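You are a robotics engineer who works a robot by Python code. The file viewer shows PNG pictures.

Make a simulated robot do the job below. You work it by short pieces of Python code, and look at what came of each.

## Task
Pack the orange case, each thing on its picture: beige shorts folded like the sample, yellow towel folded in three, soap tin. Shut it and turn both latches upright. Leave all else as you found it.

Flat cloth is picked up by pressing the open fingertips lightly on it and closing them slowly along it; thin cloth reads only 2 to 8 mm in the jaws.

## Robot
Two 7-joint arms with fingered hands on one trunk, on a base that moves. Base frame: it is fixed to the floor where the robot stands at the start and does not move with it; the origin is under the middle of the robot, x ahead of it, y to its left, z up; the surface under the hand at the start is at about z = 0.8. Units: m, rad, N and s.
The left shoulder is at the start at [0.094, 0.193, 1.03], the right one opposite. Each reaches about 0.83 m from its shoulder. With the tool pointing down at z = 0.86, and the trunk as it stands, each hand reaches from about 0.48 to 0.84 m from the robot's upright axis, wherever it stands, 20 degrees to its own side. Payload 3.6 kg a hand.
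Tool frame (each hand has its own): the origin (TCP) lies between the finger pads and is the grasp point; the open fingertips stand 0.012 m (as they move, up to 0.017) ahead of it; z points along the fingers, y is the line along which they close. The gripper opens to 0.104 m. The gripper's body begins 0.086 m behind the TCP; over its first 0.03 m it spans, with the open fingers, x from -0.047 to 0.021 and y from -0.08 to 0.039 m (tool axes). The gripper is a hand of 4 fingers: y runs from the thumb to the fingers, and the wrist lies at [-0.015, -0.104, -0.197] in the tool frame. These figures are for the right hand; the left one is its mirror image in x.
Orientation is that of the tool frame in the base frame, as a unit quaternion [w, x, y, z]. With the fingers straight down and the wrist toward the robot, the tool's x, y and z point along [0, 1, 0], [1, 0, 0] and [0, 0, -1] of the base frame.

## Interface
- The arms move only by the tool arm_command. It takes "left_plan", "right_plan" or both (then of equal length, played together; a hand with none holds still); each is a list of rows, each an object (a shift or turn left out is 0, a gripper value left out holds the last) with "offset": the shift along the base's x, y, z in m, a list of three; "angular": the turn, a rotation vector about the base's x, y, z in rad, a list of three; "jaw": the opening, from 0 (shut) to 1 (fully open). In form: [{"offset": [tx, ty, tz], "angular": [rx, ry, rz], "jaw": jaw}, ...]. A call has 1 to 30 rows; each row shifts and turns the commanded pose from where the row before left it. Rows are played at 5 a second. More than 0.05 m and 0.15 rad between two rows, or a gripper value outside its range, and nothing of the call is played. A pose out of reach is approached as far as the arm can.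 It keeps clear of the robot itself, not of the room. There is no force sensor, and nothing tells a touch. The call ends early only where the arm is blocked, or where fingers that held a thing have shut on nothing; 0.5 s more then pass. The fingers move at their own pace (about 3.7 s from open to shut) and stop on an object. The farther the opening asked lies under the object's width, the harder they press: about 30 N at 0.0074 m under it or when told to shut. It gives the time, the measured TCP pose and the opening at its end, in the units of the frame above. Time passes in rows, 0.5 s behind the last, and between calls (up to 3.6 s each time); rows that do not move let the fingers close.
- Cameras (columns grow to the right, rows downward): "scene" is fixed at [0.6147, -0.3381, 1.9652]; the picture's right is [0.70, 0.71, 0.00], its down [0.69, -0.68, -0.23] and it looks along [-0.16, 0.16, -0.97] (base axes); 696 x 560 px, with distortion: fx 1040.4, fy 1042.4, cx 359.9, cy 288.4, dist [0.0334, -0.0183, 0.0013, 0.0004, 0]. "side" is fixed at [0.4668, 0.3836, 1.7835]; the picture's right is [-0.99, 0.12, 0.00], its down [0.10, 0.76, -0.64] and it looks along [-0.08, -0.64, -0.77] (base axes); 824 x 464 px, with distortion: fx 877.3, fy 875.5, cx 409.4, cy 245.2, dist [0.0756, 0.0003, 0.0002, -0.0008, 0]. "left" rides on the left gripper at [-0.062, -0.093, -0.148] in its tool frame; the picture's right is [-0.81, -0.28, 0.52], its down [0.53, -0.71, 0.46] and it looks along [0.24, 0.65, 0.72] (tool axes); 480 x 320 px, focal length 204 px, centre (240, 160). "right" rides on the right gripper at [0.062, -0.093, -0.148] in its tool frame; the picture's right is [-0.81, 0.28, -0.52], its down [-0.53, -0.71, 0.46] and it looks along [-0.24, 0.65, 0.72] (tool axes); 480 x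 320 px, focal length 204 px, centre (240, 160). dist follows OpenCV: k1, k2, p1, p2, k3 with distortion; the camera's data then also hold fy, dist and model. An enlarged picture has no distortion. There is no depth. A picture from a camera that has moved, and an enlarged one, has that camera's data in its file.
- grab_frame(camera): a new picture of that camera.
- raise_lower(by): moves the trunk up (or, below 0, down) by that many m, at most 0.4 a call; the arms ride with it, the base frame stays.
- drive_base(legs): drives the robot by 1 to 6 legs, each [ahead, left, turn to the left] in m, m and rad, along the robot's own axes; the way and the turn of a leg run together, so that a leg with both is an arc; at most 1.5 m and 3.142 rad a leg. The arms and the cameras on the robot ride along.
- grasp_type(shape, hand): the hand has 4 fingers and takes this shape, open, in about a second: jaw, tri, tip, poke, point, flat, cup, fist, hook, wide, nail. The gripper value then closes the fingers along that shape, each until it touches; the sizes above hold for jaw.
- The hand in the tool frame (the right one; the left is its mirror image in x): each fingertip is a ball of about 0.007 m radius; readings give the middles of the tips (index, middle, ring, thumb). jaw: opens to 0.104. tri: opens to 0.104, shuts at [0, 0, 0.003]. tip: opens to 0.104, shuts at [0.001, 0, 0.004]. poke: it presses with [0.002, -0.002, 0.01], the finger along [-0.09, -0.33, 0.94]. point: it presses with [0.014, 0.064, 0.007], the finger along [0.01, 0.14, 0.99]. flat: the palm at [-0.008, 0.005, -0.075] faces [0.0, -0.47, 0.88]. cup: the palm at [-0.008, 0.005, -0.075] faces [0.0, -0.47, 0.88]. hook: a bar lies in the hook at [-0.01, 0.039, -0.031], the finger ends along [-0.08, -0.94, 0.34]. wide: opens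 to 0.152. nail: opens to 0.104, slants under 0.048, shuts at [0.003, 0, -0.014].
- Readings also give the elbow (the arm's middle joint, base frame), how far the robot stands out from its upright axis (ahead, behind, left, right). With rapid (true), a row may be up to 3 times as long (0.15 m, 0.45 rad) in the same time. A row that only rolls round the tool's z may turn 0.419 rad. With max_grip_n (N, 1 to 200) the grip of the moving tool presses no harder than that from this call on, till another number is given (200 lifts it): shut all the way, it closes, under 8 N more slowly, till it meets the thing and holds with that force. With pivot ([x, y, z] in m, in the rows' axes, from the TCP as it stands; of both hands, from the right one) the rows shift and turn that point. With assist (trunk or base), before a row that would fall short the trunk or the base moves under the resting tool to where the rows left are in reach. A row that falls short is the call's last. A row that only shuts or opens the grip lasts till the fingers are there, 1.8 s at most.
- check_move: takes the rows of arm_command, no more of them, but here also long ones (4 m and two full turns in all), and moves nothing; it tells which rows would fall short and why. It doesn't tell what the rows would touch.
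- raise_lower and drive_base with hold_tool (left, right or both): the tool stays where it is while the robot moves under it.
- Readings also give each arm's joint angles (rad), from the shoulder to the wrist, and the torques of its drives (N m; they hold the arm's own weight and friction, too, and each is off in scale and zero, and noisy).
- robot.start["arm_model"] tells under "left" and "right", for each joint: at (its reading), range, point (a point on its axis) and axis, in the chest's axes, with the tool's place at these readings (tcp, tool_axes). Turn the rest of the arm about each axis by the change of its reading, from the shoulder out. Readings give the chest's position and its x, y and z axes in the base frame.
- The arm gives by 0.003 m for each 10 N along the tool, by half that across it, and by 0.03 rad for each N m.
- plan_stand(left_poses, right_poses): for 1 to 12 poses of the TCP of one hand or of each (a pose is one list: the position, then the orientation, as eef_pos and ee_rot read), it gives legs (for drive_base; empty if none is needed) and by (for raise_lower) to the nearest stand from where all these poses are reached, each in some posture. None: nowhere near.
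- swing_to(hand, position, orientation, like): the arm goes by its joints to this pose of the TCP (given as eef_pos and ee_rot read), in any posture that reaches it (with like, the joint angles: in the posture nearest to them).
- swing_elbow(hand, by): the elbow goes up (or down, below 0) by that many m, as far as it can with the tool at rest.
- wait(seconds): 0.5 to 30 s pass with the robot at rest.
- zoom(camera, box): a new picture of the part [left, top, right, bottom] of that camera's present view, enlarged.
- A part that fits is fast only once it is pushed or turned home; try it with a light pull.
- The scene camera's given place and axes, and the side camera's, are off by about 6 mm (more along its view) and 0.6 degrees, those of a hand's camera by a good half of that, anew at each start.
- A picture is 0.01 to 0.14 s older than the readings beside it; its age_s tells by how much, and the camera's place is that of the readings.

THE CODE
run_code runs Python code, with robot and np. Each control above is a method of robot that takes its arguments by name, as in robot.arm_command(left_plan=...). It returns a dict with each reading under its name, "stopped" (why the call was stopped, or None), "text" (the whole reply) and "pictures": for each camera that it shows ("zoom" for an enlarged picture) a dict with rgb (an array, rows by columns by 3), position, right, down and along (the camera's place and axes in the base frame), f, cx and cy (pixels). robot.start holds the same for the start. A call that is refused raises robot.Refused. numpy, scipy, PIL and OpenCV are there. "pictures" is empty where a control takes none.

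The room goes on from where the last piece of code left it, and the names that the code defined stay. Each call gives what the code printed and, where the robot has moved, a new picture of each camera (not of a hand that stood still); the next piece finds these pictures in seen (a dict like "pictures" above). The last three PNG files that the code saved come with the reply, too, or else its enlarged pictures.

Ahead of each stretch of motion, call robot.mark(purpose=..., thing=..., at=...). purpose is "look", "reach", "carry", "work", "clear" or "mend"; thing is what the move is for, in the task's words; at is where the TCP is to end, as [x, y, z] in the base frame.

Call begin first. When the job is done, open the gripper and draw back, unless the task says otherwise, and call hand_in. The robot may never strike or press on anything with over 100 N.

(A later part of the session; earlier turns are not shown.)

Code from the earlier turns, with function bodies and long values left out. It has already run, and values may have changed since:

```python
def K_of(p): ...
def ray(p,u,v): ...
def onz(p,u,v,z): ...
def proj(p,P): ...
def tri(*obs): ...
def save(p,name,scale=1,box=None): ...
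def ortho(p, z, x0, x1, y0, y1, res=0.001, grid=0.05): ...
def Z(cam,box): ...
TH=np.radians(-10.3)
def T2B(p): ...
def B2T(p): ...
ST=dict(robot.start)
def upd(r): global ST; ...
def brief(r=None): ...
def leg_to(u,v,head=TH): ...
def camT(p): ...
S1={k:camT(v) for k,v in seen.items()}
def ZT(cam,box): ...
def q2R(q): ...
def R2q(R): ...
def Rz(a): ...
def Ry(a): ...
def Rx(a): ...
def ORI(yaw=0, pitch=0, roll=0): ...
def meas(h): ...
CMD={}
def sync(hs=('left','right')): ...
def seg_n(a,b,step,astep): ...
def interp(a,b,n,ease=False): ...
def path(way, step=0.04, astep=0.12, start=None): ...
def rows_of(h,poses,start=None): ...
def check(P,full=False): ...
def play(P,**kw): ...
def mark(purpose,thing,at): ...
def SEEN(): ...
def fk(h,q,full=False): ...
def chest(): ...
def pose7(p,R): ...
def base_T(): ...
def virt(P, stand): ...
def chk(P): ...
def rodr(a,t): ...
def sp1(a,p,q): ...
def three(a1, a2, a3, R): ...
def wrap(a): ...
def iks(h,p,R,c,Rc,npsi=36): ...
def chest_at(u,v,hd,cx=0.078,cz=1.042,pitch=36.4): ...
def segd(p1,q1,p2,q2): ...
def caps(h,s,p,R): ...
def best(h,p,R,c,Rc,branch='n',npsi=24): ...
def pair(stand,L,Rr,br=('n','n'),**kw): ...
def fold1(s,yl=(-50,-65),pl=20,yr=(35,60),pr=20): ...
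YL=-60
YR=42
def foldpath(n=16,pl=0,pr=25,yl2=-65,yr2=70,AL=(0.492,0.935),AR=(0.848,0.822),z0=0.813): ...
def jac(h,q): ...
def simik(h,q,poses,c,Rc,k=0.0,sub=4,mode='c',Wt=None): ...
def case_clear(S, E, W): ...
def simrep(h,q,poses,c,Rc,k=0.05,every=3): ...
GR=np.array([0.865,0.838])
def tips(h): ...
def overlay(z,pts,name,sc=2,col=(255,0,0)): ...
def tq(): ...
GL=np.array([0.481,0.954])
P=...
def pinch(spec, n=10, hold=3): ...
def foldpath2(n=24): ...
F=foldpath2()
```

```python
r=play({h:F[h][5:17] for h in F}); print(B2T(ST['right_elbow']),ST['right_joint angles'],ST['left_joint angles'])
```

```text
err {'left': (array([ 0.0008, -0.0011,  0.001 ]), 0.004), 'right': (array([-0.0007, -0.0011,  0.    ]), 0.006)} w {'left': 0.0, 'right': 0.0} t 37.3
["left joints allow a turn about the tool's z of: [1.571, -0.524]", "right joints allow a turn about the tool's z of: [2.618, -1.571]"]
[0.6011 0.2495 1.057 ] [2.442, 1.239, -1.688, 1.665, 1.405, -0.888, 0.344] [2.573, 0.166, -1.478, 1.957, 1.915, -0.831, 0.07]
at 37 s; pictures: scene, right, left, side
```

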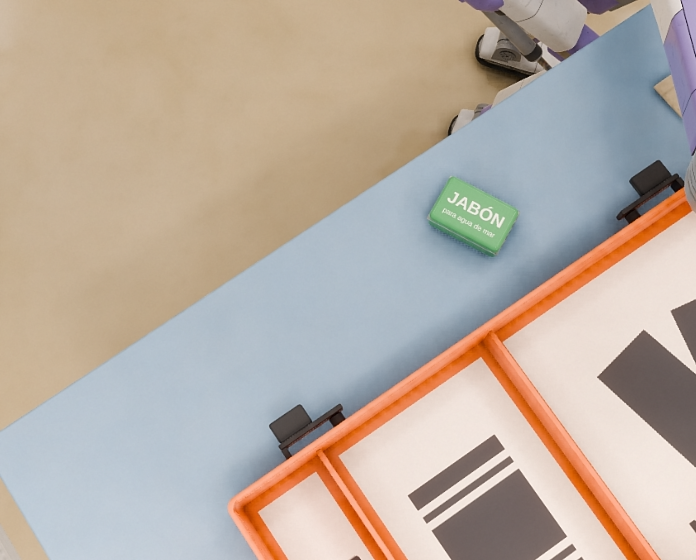

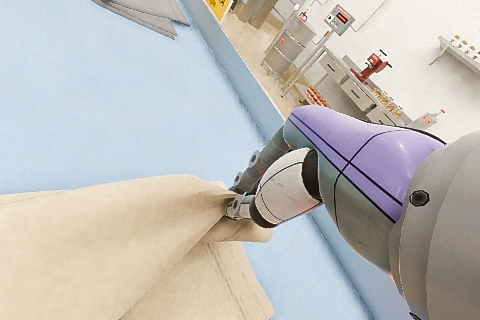

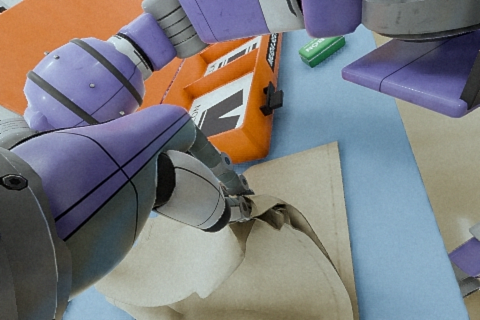

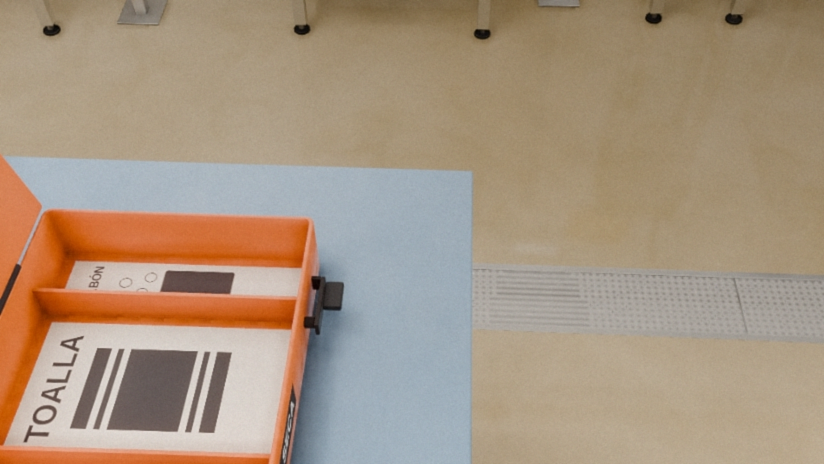

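```python
r=play({h:F[h][17:] for h in F}); print(B2T(ST['right_elbow']),ST['right_joint angles'],ST['left_joint angles']); tq()
```

```text
err {'left': (array([ 0.0008, -0.0014,  0.0021]), 0.007), 'right': (array([-0.0009, -0.0016, -0.0003]), 0.008)} w {'left': 0.0, 'right': 0.0} t 39.6
["left joints allow a turn about the tool's z of: [1.222, -0.349]", "right joints allow a turn about the tool's z of: [2.967, 0.0]"]
[0.57   0.2022 1.029 ] [2.279, 1.431, -1.763, 1.745, 1.389, -0.574, 0.229] [2.224, -0.131, -1.644, 1.937, 1.262, -0.752, 0.419]
tqL [11.01, 0.36, 5.51, 0.45, -0.01, 0.36, 0.11] tqR [9.9, -0.67, 8.15, 0.06, -0.02, 0.43, 0.13]
tipsL [[-0.007, 0.0035, 0.0047], [0.0131, 0.0008, 0.0037], [0.0266, -0.0011, 0.0007], [0.0002, -0.0083, 0.0041]]
tipsR [[0.0067, 0.0038, 0.0047], [-0.0097, 0.0044, 0.0053], [-0.0285, 0.0, -0.0004], [0.0017, -0.0106, 0.0046]]
at 40 s; pictures: scene, right, left, side
```

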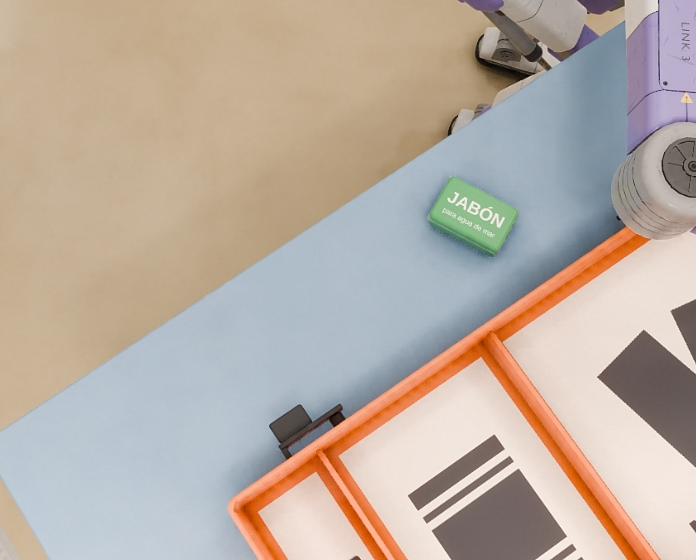

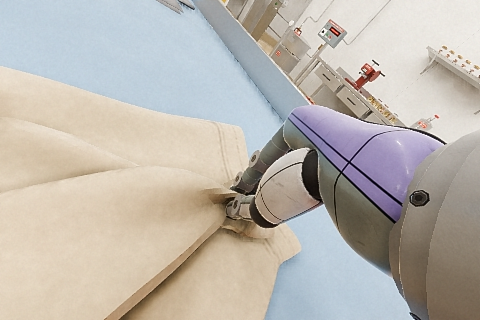

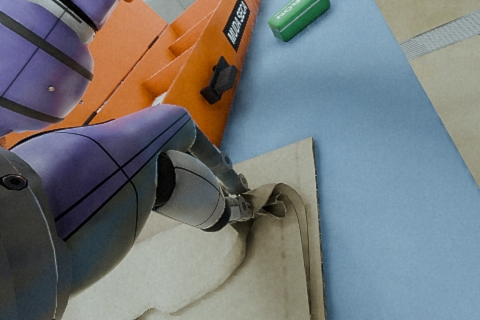

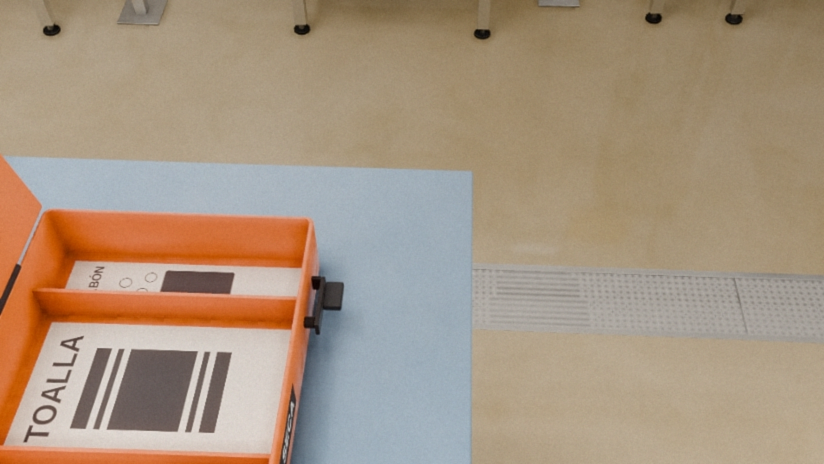

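```python
S6=SEEN()
save(ortho(S6['left'],0.808,0.35,1.0,0.25,0.85,0.0007),'a.png')
save(ortho(S6['right'],0.808,0.35,1.0,0.25,0.85,0.0007),'b.png')
save(ZT('left',[120,120,360,320]),'c.png',2)
```

```text
at 40 s; pictures: a.png, b.png, c.png
```

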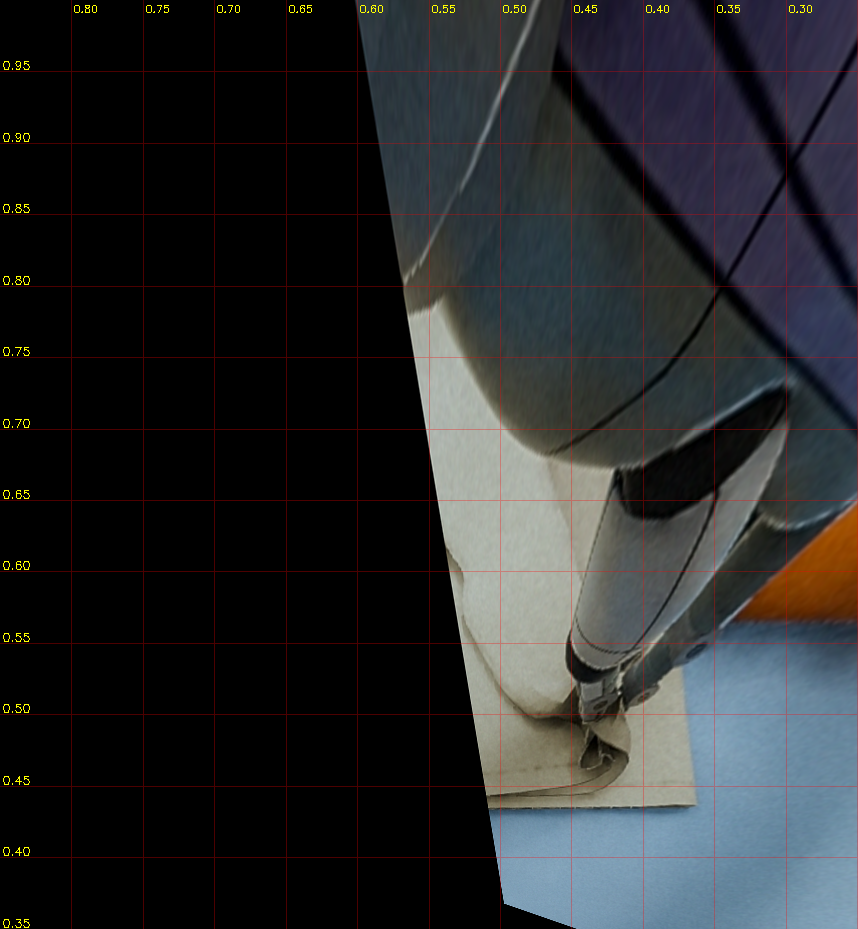

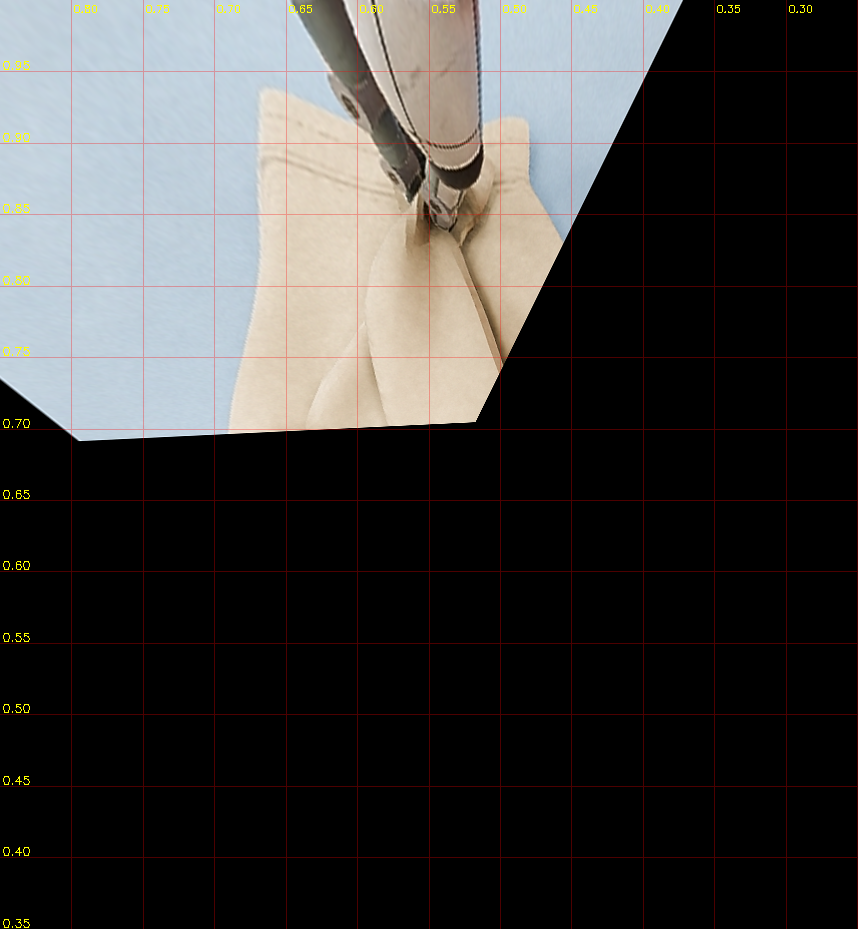

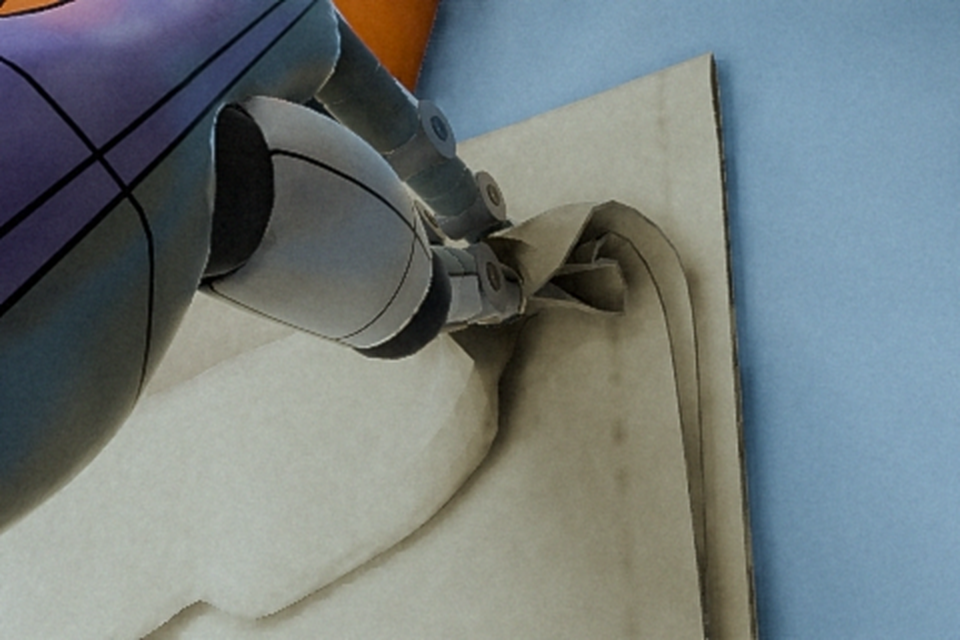

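```python
pl,Rl=CMD['left']; pr,Rr=CMD['right']
P=path([{'left':(pl+[0,-0.012,0.002],None,0.3),'right':(pr+[0.004,-0.012,0.002],None,0.3),'n':5},
        {'left':(pl+[-0.008,-0.035,0.012],ORI(-65,14),0.3),'right':(pr+[0.018,-0.04,0.016],ORI(44,10),0.3),'n':3},
        {'left':(pl+[-0.008,-0.02,0.05],ORI(-65,22),0.3),'right':(pr+[0.018,-0.04,0.06],ORI(40,8),0.3),'n':2},
        {'left':([0.49,0.58,0.93],ORI(-45,12),0.5),'right':([0.84,0.48,0.95],ORI(30,5),0.5)},
        {'left':([0.52,0.76,0.99],ORI(-10,0),0.5),'right':([0.80,0.46,1.0],ORI(20,5),0.5)}])
r=check(P); c,Rc=chest(); o=simrep('right',ST['right_joint angles'],P['right'],c,Rc,k=0.05,every=4)
```

```text
every row is in reach
left fingertips at the last pose, as now bent (base frame): [[0.649, 0.646, 0.985], [0.653, 0.666, 0.988], [0.657, 0.679, 0.99], [0.641, 0.656, 0.987]]
right fingertips at the last pose, as now bent (base frame): [[0.872, 0.316, 0.995], [0.875, 0.299, 0.995], [0.873, 0.281, 1.0], [0.858, 0.308, 0.995]]
r 0 E [0.57  0.202 1.028] W [0.757 0.42  0.995] clear 0.042 mg 0.70 [ 2.27  1.43 -1.75  1.74  1.38 -0.58  0.23]
r 4 E [0.567 0.198 1.026] W [0.761 0.411 0.996] clear 0.042 mg 0.75 [ 2.21  1.45 -1.68  1.73  1.42 -0.58  0.17]
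r 8 E [0.568 0.199 1.032] W [0.774 0.402 1.044] clear 0.060 mg 0.71 [ 2.25  1.44 -1.57  1.67  1.44 -0.82  0.2 ]
r 12 E [0.566 0.198 1.041] W [0.754 0.407 1.11 ] clear 0.069 mg 0.64 [ 2.33  1.45 -1.45  1.73  1.36 -1.1   0.38]
r 16 E [0.562 0.193 1.046] W [0.725 0.405 1.154] clear 0.074 mg 0.60 [ 2.37  1.46 -1.34  1.81  1.31 -1.31  0.54]
r 20 E [0.557 0.188 1.049] W [0.691 0.404 1.187] clear 0.077 mg 0.51 [ 2.4   1.48 -1.24  1.9   1.28 -1.49  0.68]
right min clear 0.042 min margin 0.51
at 40 s; pictures: scene, side
```

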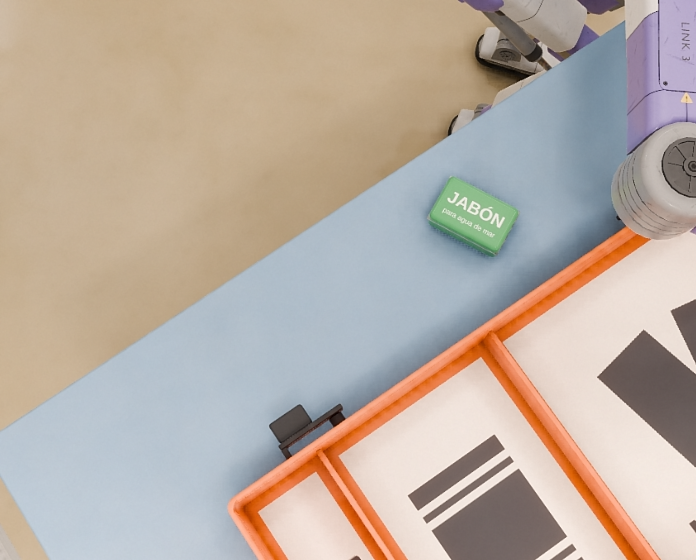

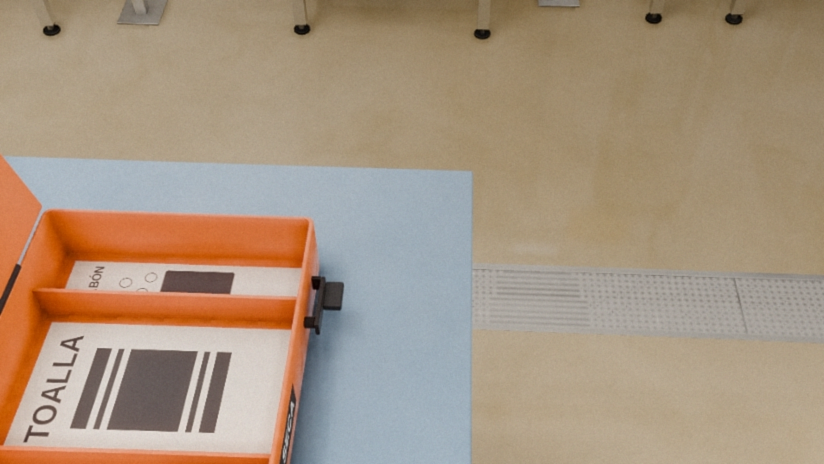

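```python
brief(); print(CMD['left'][0],CMD['right'][0],len(P['left']),P['left'][0][0],P['right'][0][0])
if ST['t']<40.5 and ST['left_grip_width']<0.01:
    mark('clear','beige shorts',[0.52,0.76,0.99]); r=play(P); brief(); print(B2T(ST['right_elbow']))
```

```text
stopped None t 39.6 base [0.2247, 0.4611, 0.471] trunk [-0.258, 0.279]
left T [0.4958 0.4339 0.8291] q [0.069, 0.989, 0.129, 0.012] w 0.0 j [2.224, -0.131, -1.644, 1.937, 1.262, -0.752, 0.419]
right T [0.8442 0.5418 0.8277] q [0.05, 0.437, 0.891, 0.11] w 0.0 j [2.279, 1.431, -1.763, 1.745, 1.389, -0.574, 0.229]
[0.495  0.4353 0.827 ] [0.8451 0.5434 0.828 ] 21 [0.495  0.4329 0.8274] [0.8459 0.541  0.8284]
err {'left': (array([ 0.0001, -0.0008,  0.0006]), 0.008), 'right': (array([-0.0004, -0.0021, -0.0003]), 0.002)} w {'left': 0.0515, 'right': 0.0508} t 44.3
["left joints allow a turn about the tool's z of: [2.618, -2.793]", "right joints allow a turn about the tool's z of: [1.222, -2.094]"]
stopped None t 44.3 base [0.2246, 0.4611, 0.471] trunk [-0.258, 0.279]
left T [0.5201 0.7592 0.9906] q [-0.003, 0.82, 0.573, -0.002] w 0.0515 j [2.501, 0.576, -1.377, 2.005, 1.557, -1.274, 0.689]
right T [0.7996 0.4579 0.9997] q [0.029, 0.644, 0.764, 0.033] w 0.0508 j [2.571, 1.491, -1.438, 1.911, 1.288, -1.466, 0.679]
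[0.553  0.1838 1.055 ]
at 44 s; pictures: scene, right, left, side
```

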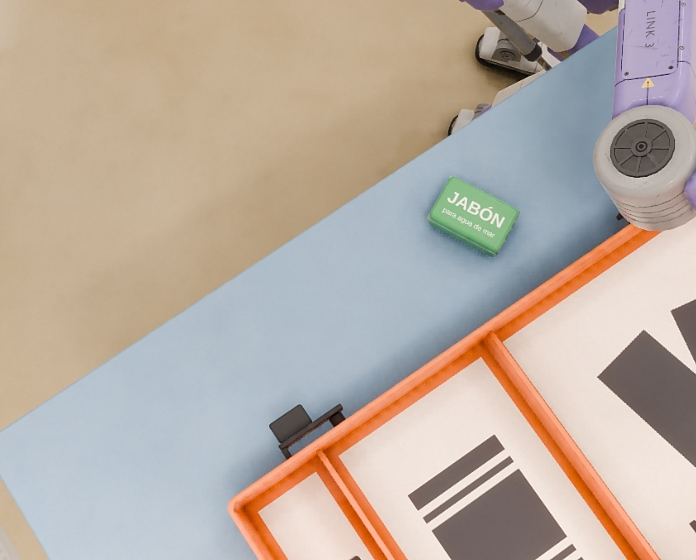

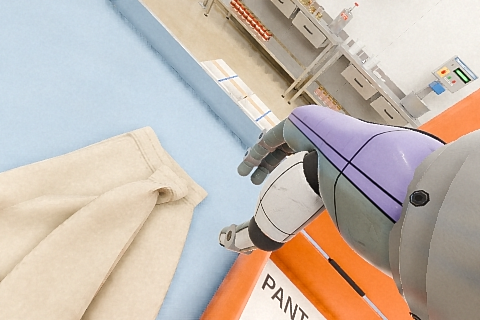

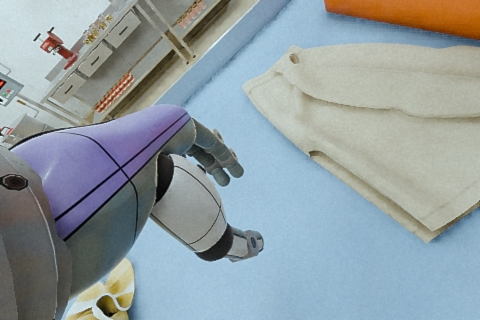

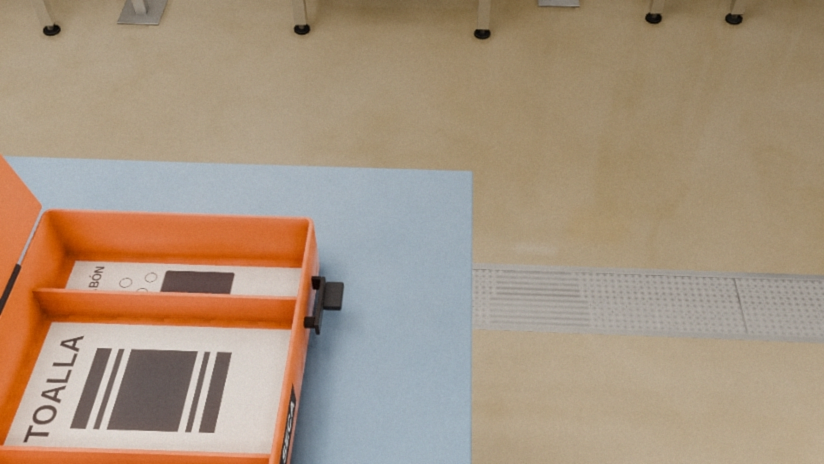

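```python
S7=SEEN()
a=ortho(S7['left'],0.808,0.35,1.0,0.28,0.78,0.0008); b=ortho(S7['right'],0.808,0.35,1.0,0.28,0.78,0.0008)
save(np.hstack([a,b]),'a.png')
z7l=ZT('left',[235,30,480,200]); save(z7l,'b.png',2.5)
z7r=ZT('right',[0,115,230,320]); save(z7r,'c.png',2.5)
```

```text
at 44 s; pictures: a.png, b.png, c.png
```

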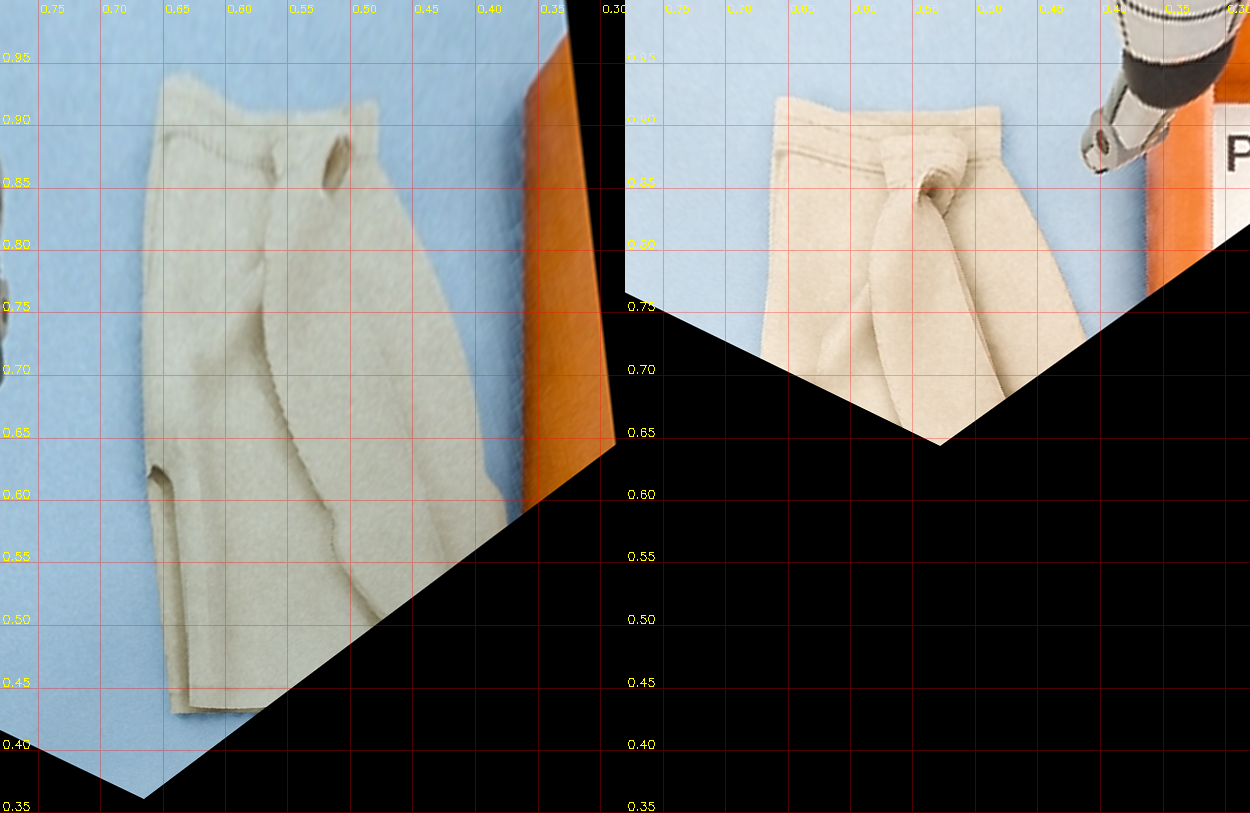

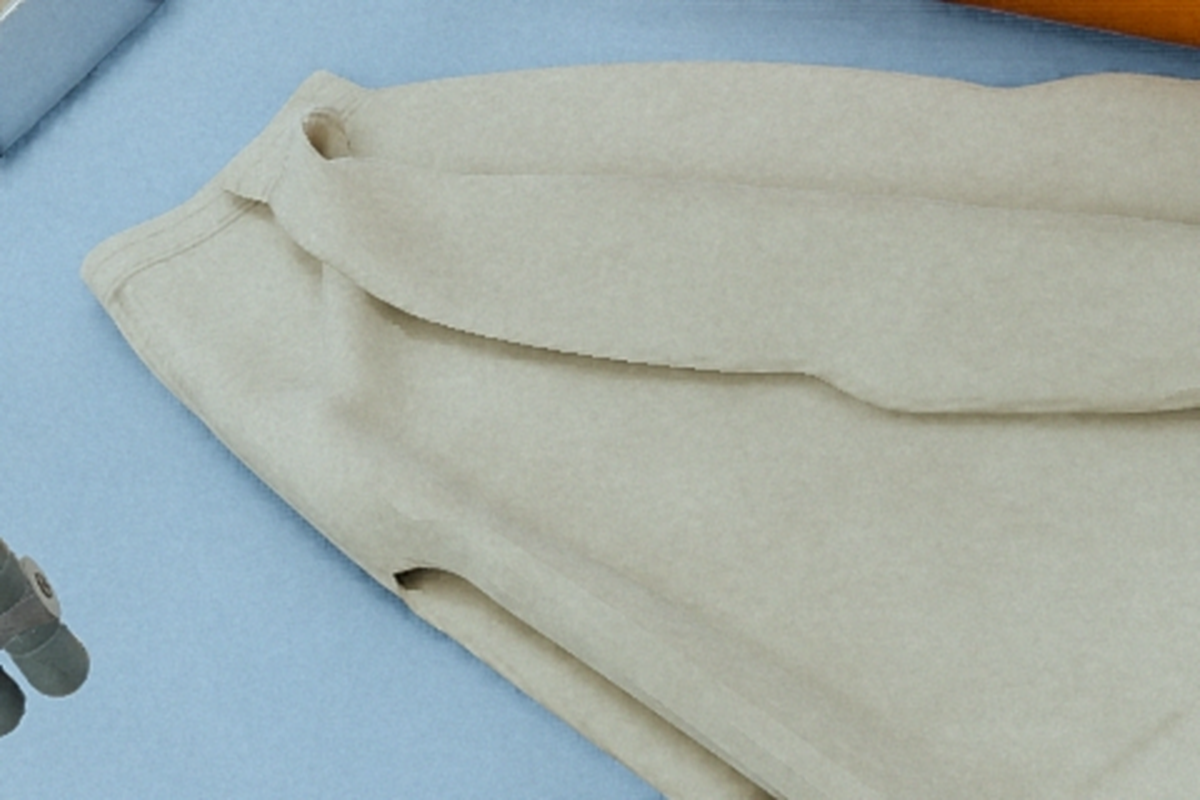

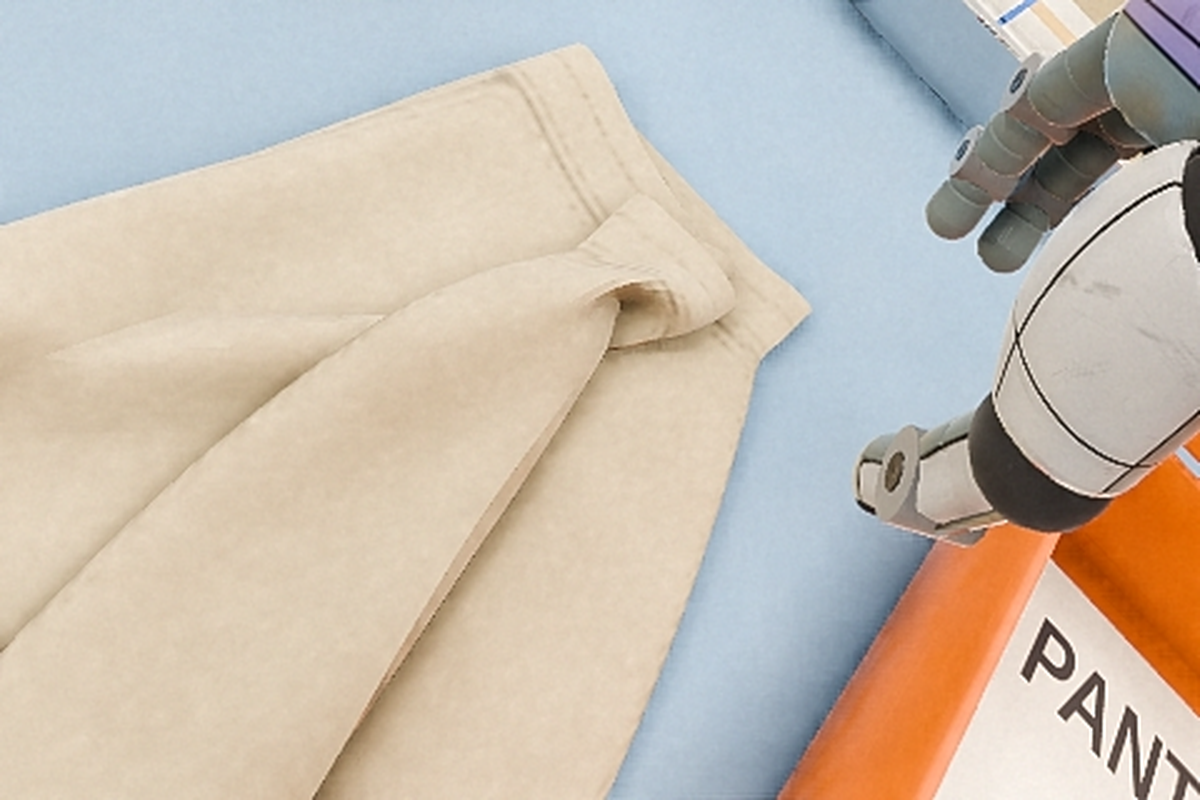

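```python
STAND2=(0.12,0.52,0)
c2,Rc2=chest_at(*STAND2)
def ride(h,stand):
    u,v,hd=base_T(); A=Rz(stand[2])@Rz(hd).T; p,R=CMD[h]
    return np.array([stand[0],stand[1],0])+A@(p-np.array([u,v,0])),A@R
st={h:ride(h,STAND2) for h in('left','right')}; print(st['left'][0],st['right'][0])
dsw=np.array([0.30,-0.954,0]); A0=np.array([0.685,0.592,0.819])
W=[{'left':(A0+[0,0.01,0.05],ORI(16),1.0),'right':([0.53,0.16,1.0],ORI(15,0),0.8)},{'left':(A0,None),'step':0.02},{'left':(A0+dsw*0.14,None),'step':0.015},{'left':(A0+dsw*0.17+[0,0,0.01],None),'step':0.015},{'left':(A0+dsw*0.17+[0,0.02,0.08],None)}]
P=path(W,start=st)
simrep('left',ST['left_joint angles'],P['left'],c2,Rc2,every=5); simrep('right',ST['right_joint angles'],P['right'],c2,Rc2,every=10)
for z,pit,u in((0.815,0,0.66),(1.0,20,0.66),(1.2,40,0.70),(1.06,30,0.9),(0.83,10,0.68)):
    b=pair(STAND2,([u,0.63,z],ORI(-12,pit)),([u,0.43,z],ORI(12,pit))); print(z,b[:4])
# lid
print('lid corners',onz(S1['right'],277,0,1.2))
save(S1['right'],'a.png',2.5)
```

```text
[0.5847 0.5007 0.99  ] [0.6258 0.0924 1.    ]
l 0 E [0.474 0.868 1.112] W [0.526 0.591 1.175] clear 0.208 mg 0.48 [ 2.49  0.61 -1.4   2.04  1.49 -1.29  0.79]
l 5 E [0.477 0.873 1.087] W [0.544 0.593 1.115] clear 0.198 mg 0.46 [ 2.41  0.63 -1.52  2.05  1.18 -1.45  1.29]
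l 10 E [0.49  0.859 1.052] W [0.58  0.584 1.05 ] clear 0.180 mg 0.41 [ 2.29  0.58 -1.61  1.94  1.   -1.6   1.63]
l 15 E [0.51  0.815 1.029] W [0.593 0.538 1.016] clear 0.157 mg 0.42 [ 2.21  0.42 -1.62  1.81  0.92 -1.59  1.67]
l 20 E [0.526 0.746 1.024] W [0.614 0.471 1.016] clear 0.107 mg 0.42 [ 2.19  0.2  -1.59  1.56  0.91 -1.59  1.64]
l 25 E [0.526 0.685 1.026] W [0.631 0.415 1.026] clear 0.086 mg 0.41 [ 2.19  0.01 -1.56  1.3   0.91 -1.58  1.58]
l 27 E [0.526 0.703 1.061] W [0.631 0.435 1.096] clear 0.158 mg 0.34 [ 2.3   0.06 -1.48  1.35  0.99 -1.67  1.5 ]
left min clear 0.086 min margin 0.34
r 0 E [0.26  0.018 1.052] W [0.497 0.114 1.188] clear 0.207 mg 0.40 [ 2.56  1.5  -1.41  1.94  1.33 -1.47  0.65]
r 10 E [0.213 0.014 1.041] W [0.433 0.118 1.197] clear 0.238 mg 0.40 [ 2.47  1.65 -1.2   2.12  1.74 -1.49  0.25]
r 20 E [0.211 0.014 1.044] W [0.433 0.118 1.197] clear 0.240 mg 0.40 [ 2.34  1.66 -1.08  2.12  1.74 -1.47  0.25]
r 27 E [0.21  0.014 1.045] W [0.433 0.118 1.197] clear 0.241 mg 0.40 [ 2.26  1.66 -1.01  2.12  1.75 -1.47  0.25]
right min clear 0.207 min margin 0.40
0.815 (np.float64(0.29), np.float64(0.42), np.float64(0.43), np.float64(0.057))
1.0 (np.float64(0.27), np.float64(0.27), np.float64(0.28), np.float64(0.076))
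1.2 (np.float64(0.44), np.float64(0.53), np.float64(0.49), np.float64(0.088))
1.06 (np.float64(0.41), np.float64(0.57), np.float64(0.56), np.float64(0.083))
0.83 (np.float64(0.34), np.float64(0.37), np.float64(0.38), np.float64(0.067))
lid corners [0.2381 0.3384 1.2   ]
at 44 s; pictures: a.png
```

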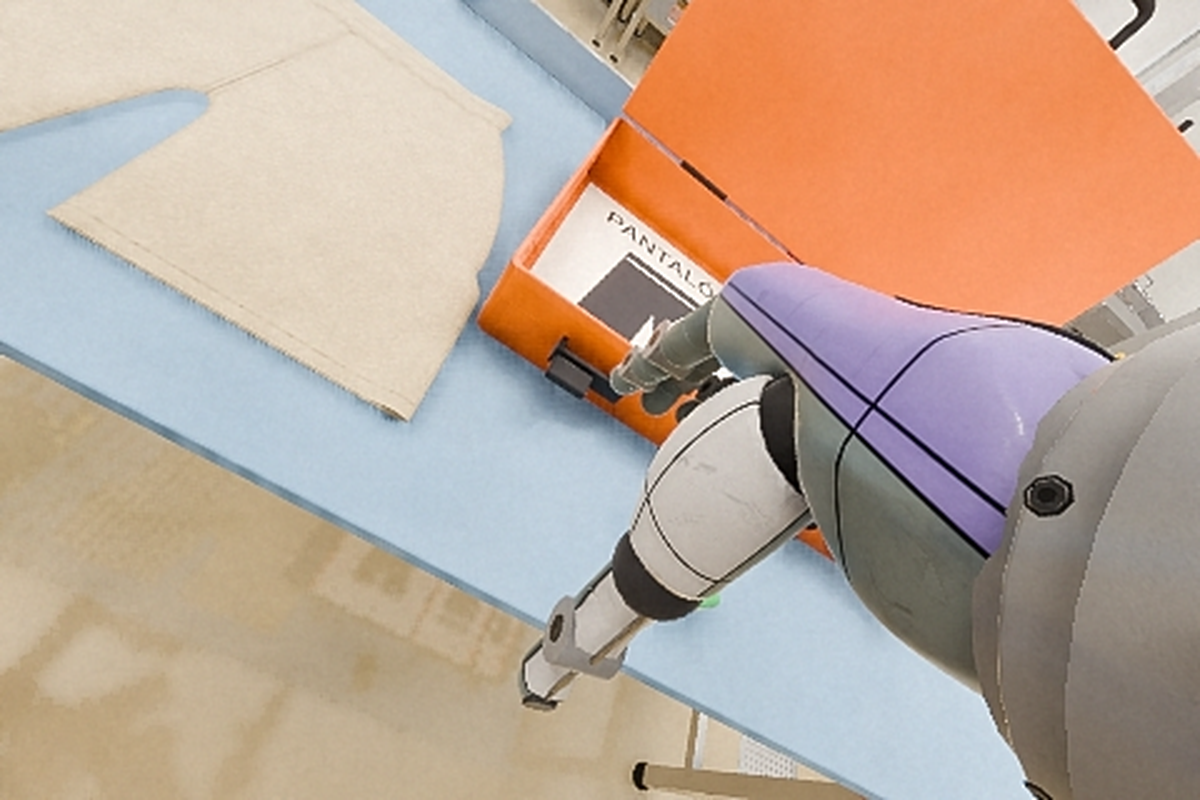

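```python
lg=leg_to(STAND2[0],STAND2[1],TH); print(lg)
mark('reach','beige shorts',[0.585,0.50,0.99])
r=upd(robot.drive_base(legs=[lg])); sync(); brief(); print(base_T())
```

```text
[-0.009360244923354749, 0.03127236604819315, -0.650768912955416]
stopped None t 46.5 base [0.2079, 0.4933, -0.183] trunk [-0.259, 0.277]
left T [0.5821 0.497  0.9905] q [-0.003, 0.961, 0.277, 0.0] w 0.0515 j [2.503, 0.574, -1.377, 2.005, 1.555, -1.274, 0.689]
right T [0.6204 0.0888 0.9995] q [0.039, 0.855, 0.517, 0.022] w 0.0508 j [2.571, 1.491, -1.438, 1.909, 1.29, -1.466, 0.679]
(np.float64(0.11634656666948805), np.float64(0.5225234697353052), np.float64(-0.18512765089406466))
at 47 s; pictures: scene, right, left, side
```

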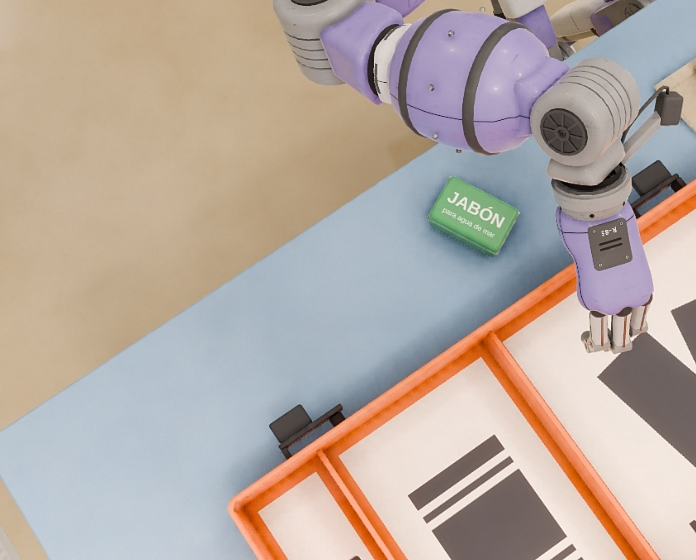

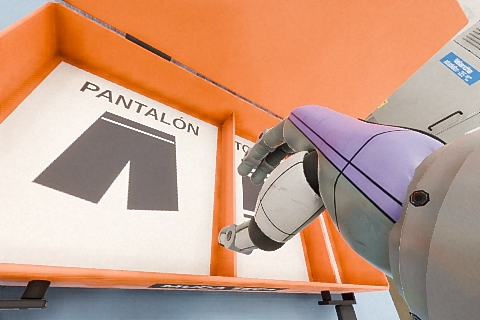

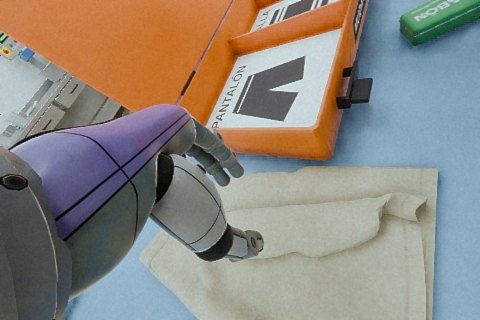

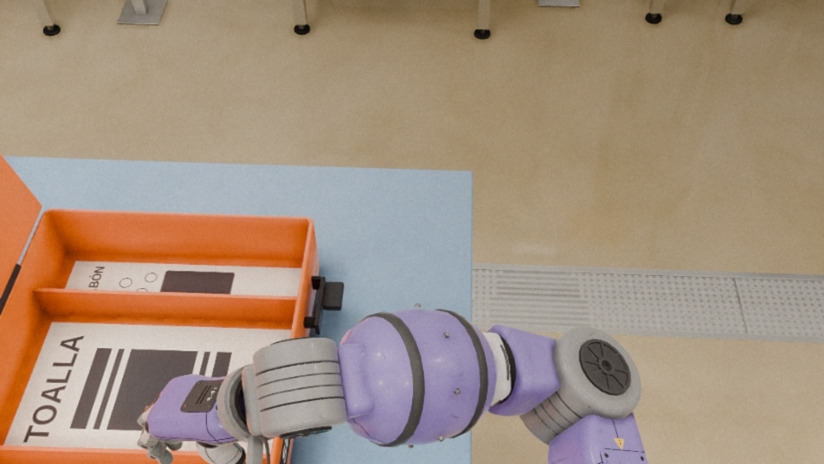

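```python
S8=SEEN()
a=ortho(S8['left'],0.808,0.35,1.0,0.28,0.78,0.0008); b=ortho(S8['right'],0.809,0.45,1.1,-0.1,0.45,0.0008)
save(np.hstack([a,b]),'a.png')
z8l=ZT('left',[235,150,460,300]); save(z8l,'b.png',2.5)
save(S8['right'],'c.png',2.5)
print('notch',tri((S8['left'],303,252),(z7l,810/2.5,375/2.5)),tri((S8['left'],318,257),(z7l,897/2.5,411/2.5)))
```

```text
notch (array([0.5751, 0.5198, 0.8168]), [0.0037, 0.0037]) (array([0.5511, 0.518 , 0.816 ]), [0.0007, 0.0007])
at 47 s; pictures: a.png, b.png, c.png
```

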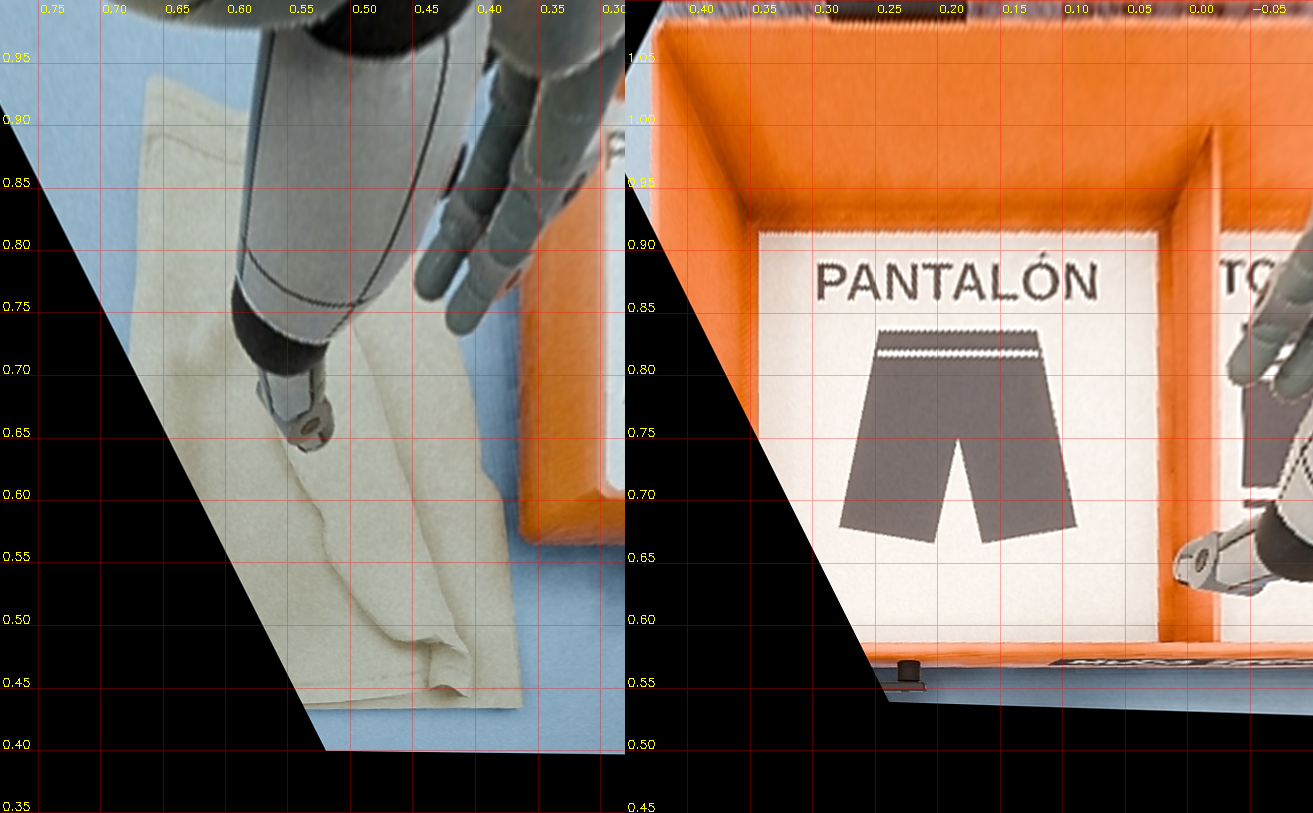

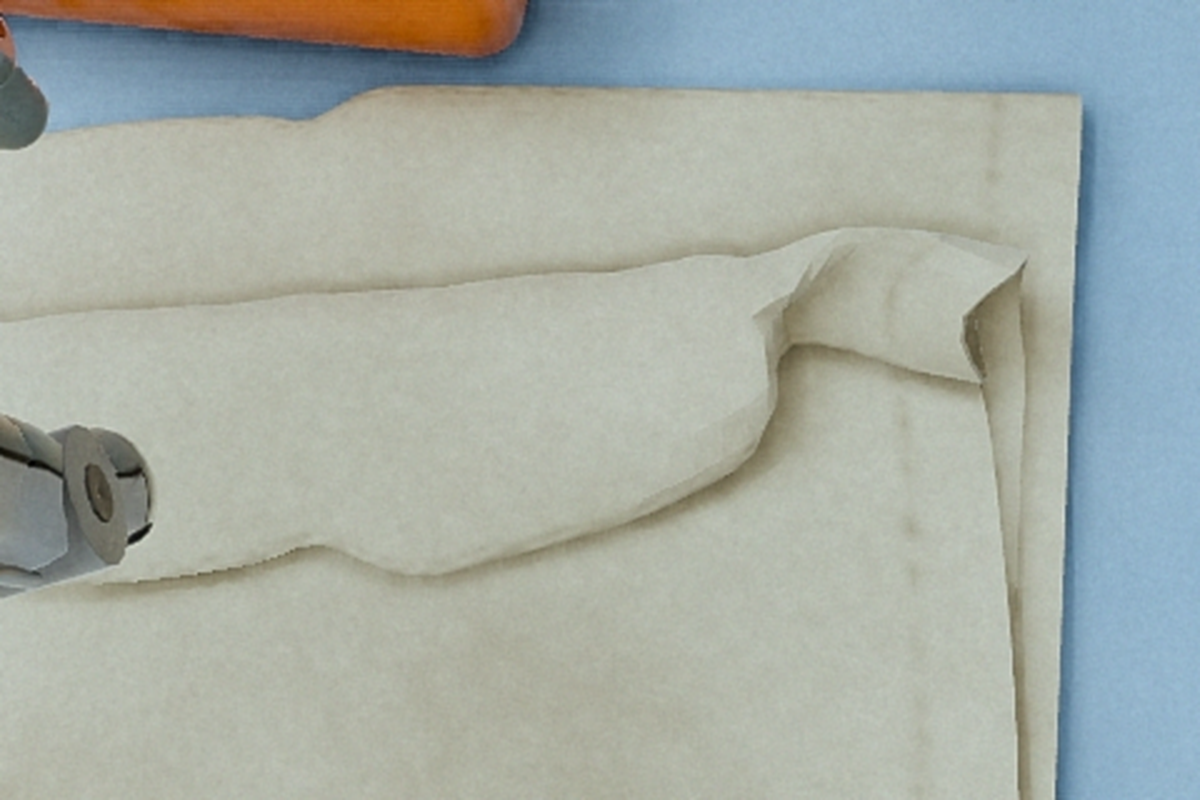

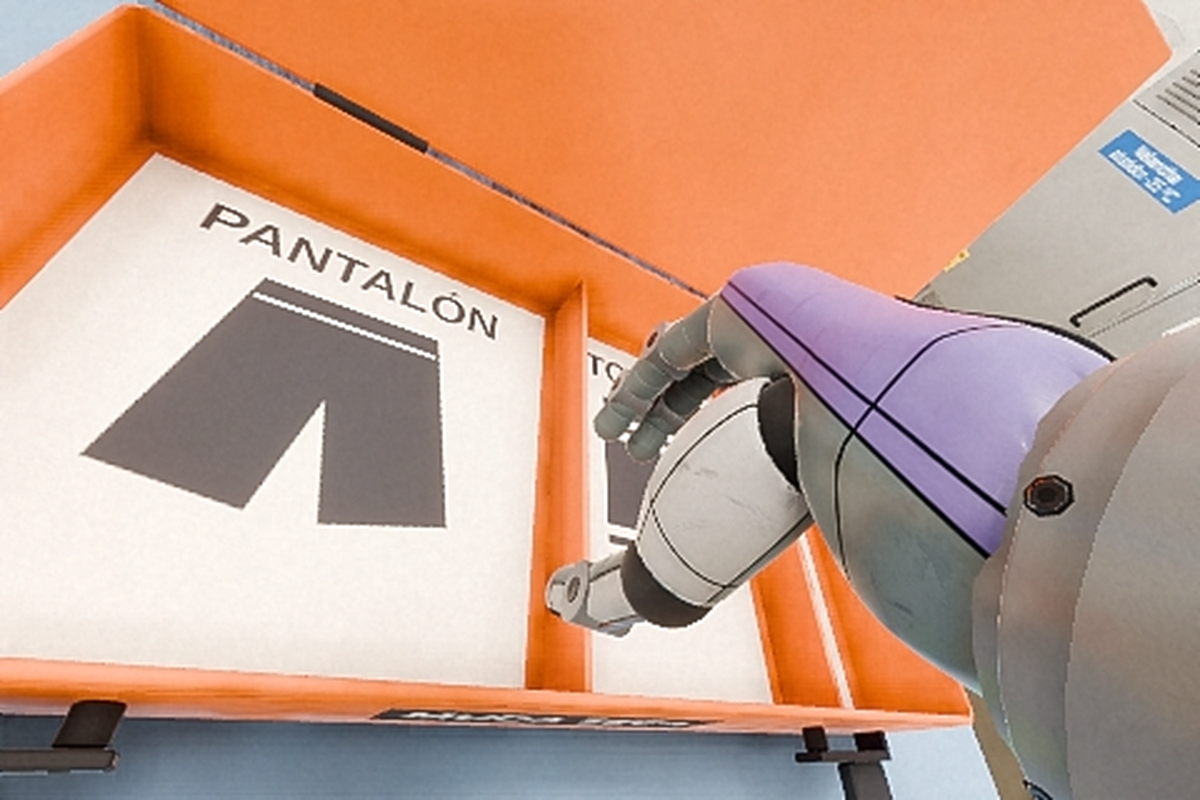

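```python
dsw=np.array([0.25,-0.968,0]); A0=np.array([0.648,0.584,0.820])
W=[{'left':(A0+[0,0.006,0.04],ORI(20),1.0),'right':([0.63,0.15,1.0],ORI(15,0),0.7),'astep':0.14},{'left':(A0,None),'step':0.02},{'left':(A0+dsw*0.15,None),'step':0.015},{'left':(A0+dsw*0.172+[0,0,0.006],None),'step':0.012}]
P=path(W); r=check(P); c,Rc=chest()
simrep('left',ST['left_joint angles'],P['left'],c,Rc,every=0); o=simrep('right',ST['right_joint angles'],P['right'],c,Rc,every=0); print(o[-1][0],len(P['left']))
if 'every row is in reach' in r['text']:
    mark('mend','turned-back edge of the beige shorts',P['left'][-1][0]); r=play(P); tq()
```

```text
every row is in reach
left fingertips at the last pose, as now bent (base frame): [[0.788, 0.287, 0.822], [0.785, 0.303, 0.822], [0.784, 0.32, 0.826], [0.721, 0.281, 0.823]]
right fingertips at the last pose, as now bent (base frame): [[0.679, 0.044, 0.996], [0.681, 0.027, 0.996], [0.682, 0.011, 0.999], [0.613, 0.032, 0.997]]
left min clear 0.077 min margin 0.31
right min clear 0.193 min margin 0.41
[ 2.3028  1.3734 -1.1385  1.7735  1.6035 -1.4456  0.1539] 24
err {'left': (array([ 0.    , -0.0002,  0.0001]), 0.007), 'right': (array([ 0.0003, -0.0004,  0.0009]), 0.005)} w {'left': 0.1033, 'right': 0.0733} t 51.7
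["left joints allow a turn about the tool's z of: [2.618, -0.698]", "right joints allow a turn about the tool's z of: [1.745, -1.571]"]
tqL [16.1, 0.76, 6.04, -0.21, -0.83, 0.02, 0.05] tqR [9.07, -3.3, 7.1, -0.78, -0.02, 0.54, 0.09]
tipsL [[-0.0056, 0.0586, 0.0029], [0.0113, 0.0587, 0.0041], [0.0278, 0.0591, -0.0004], [-0.0004, -0.0598, 0.0015]]
tipsR [[0.0057, 0.0427, 0.0046], [-0.0117, 0.043, 0.004], [-0.0267, 0.0441, 0.0014], [0.0003, -0.0449, 0.0027]]
at 52 s; pictures: scene, right, left, side
```

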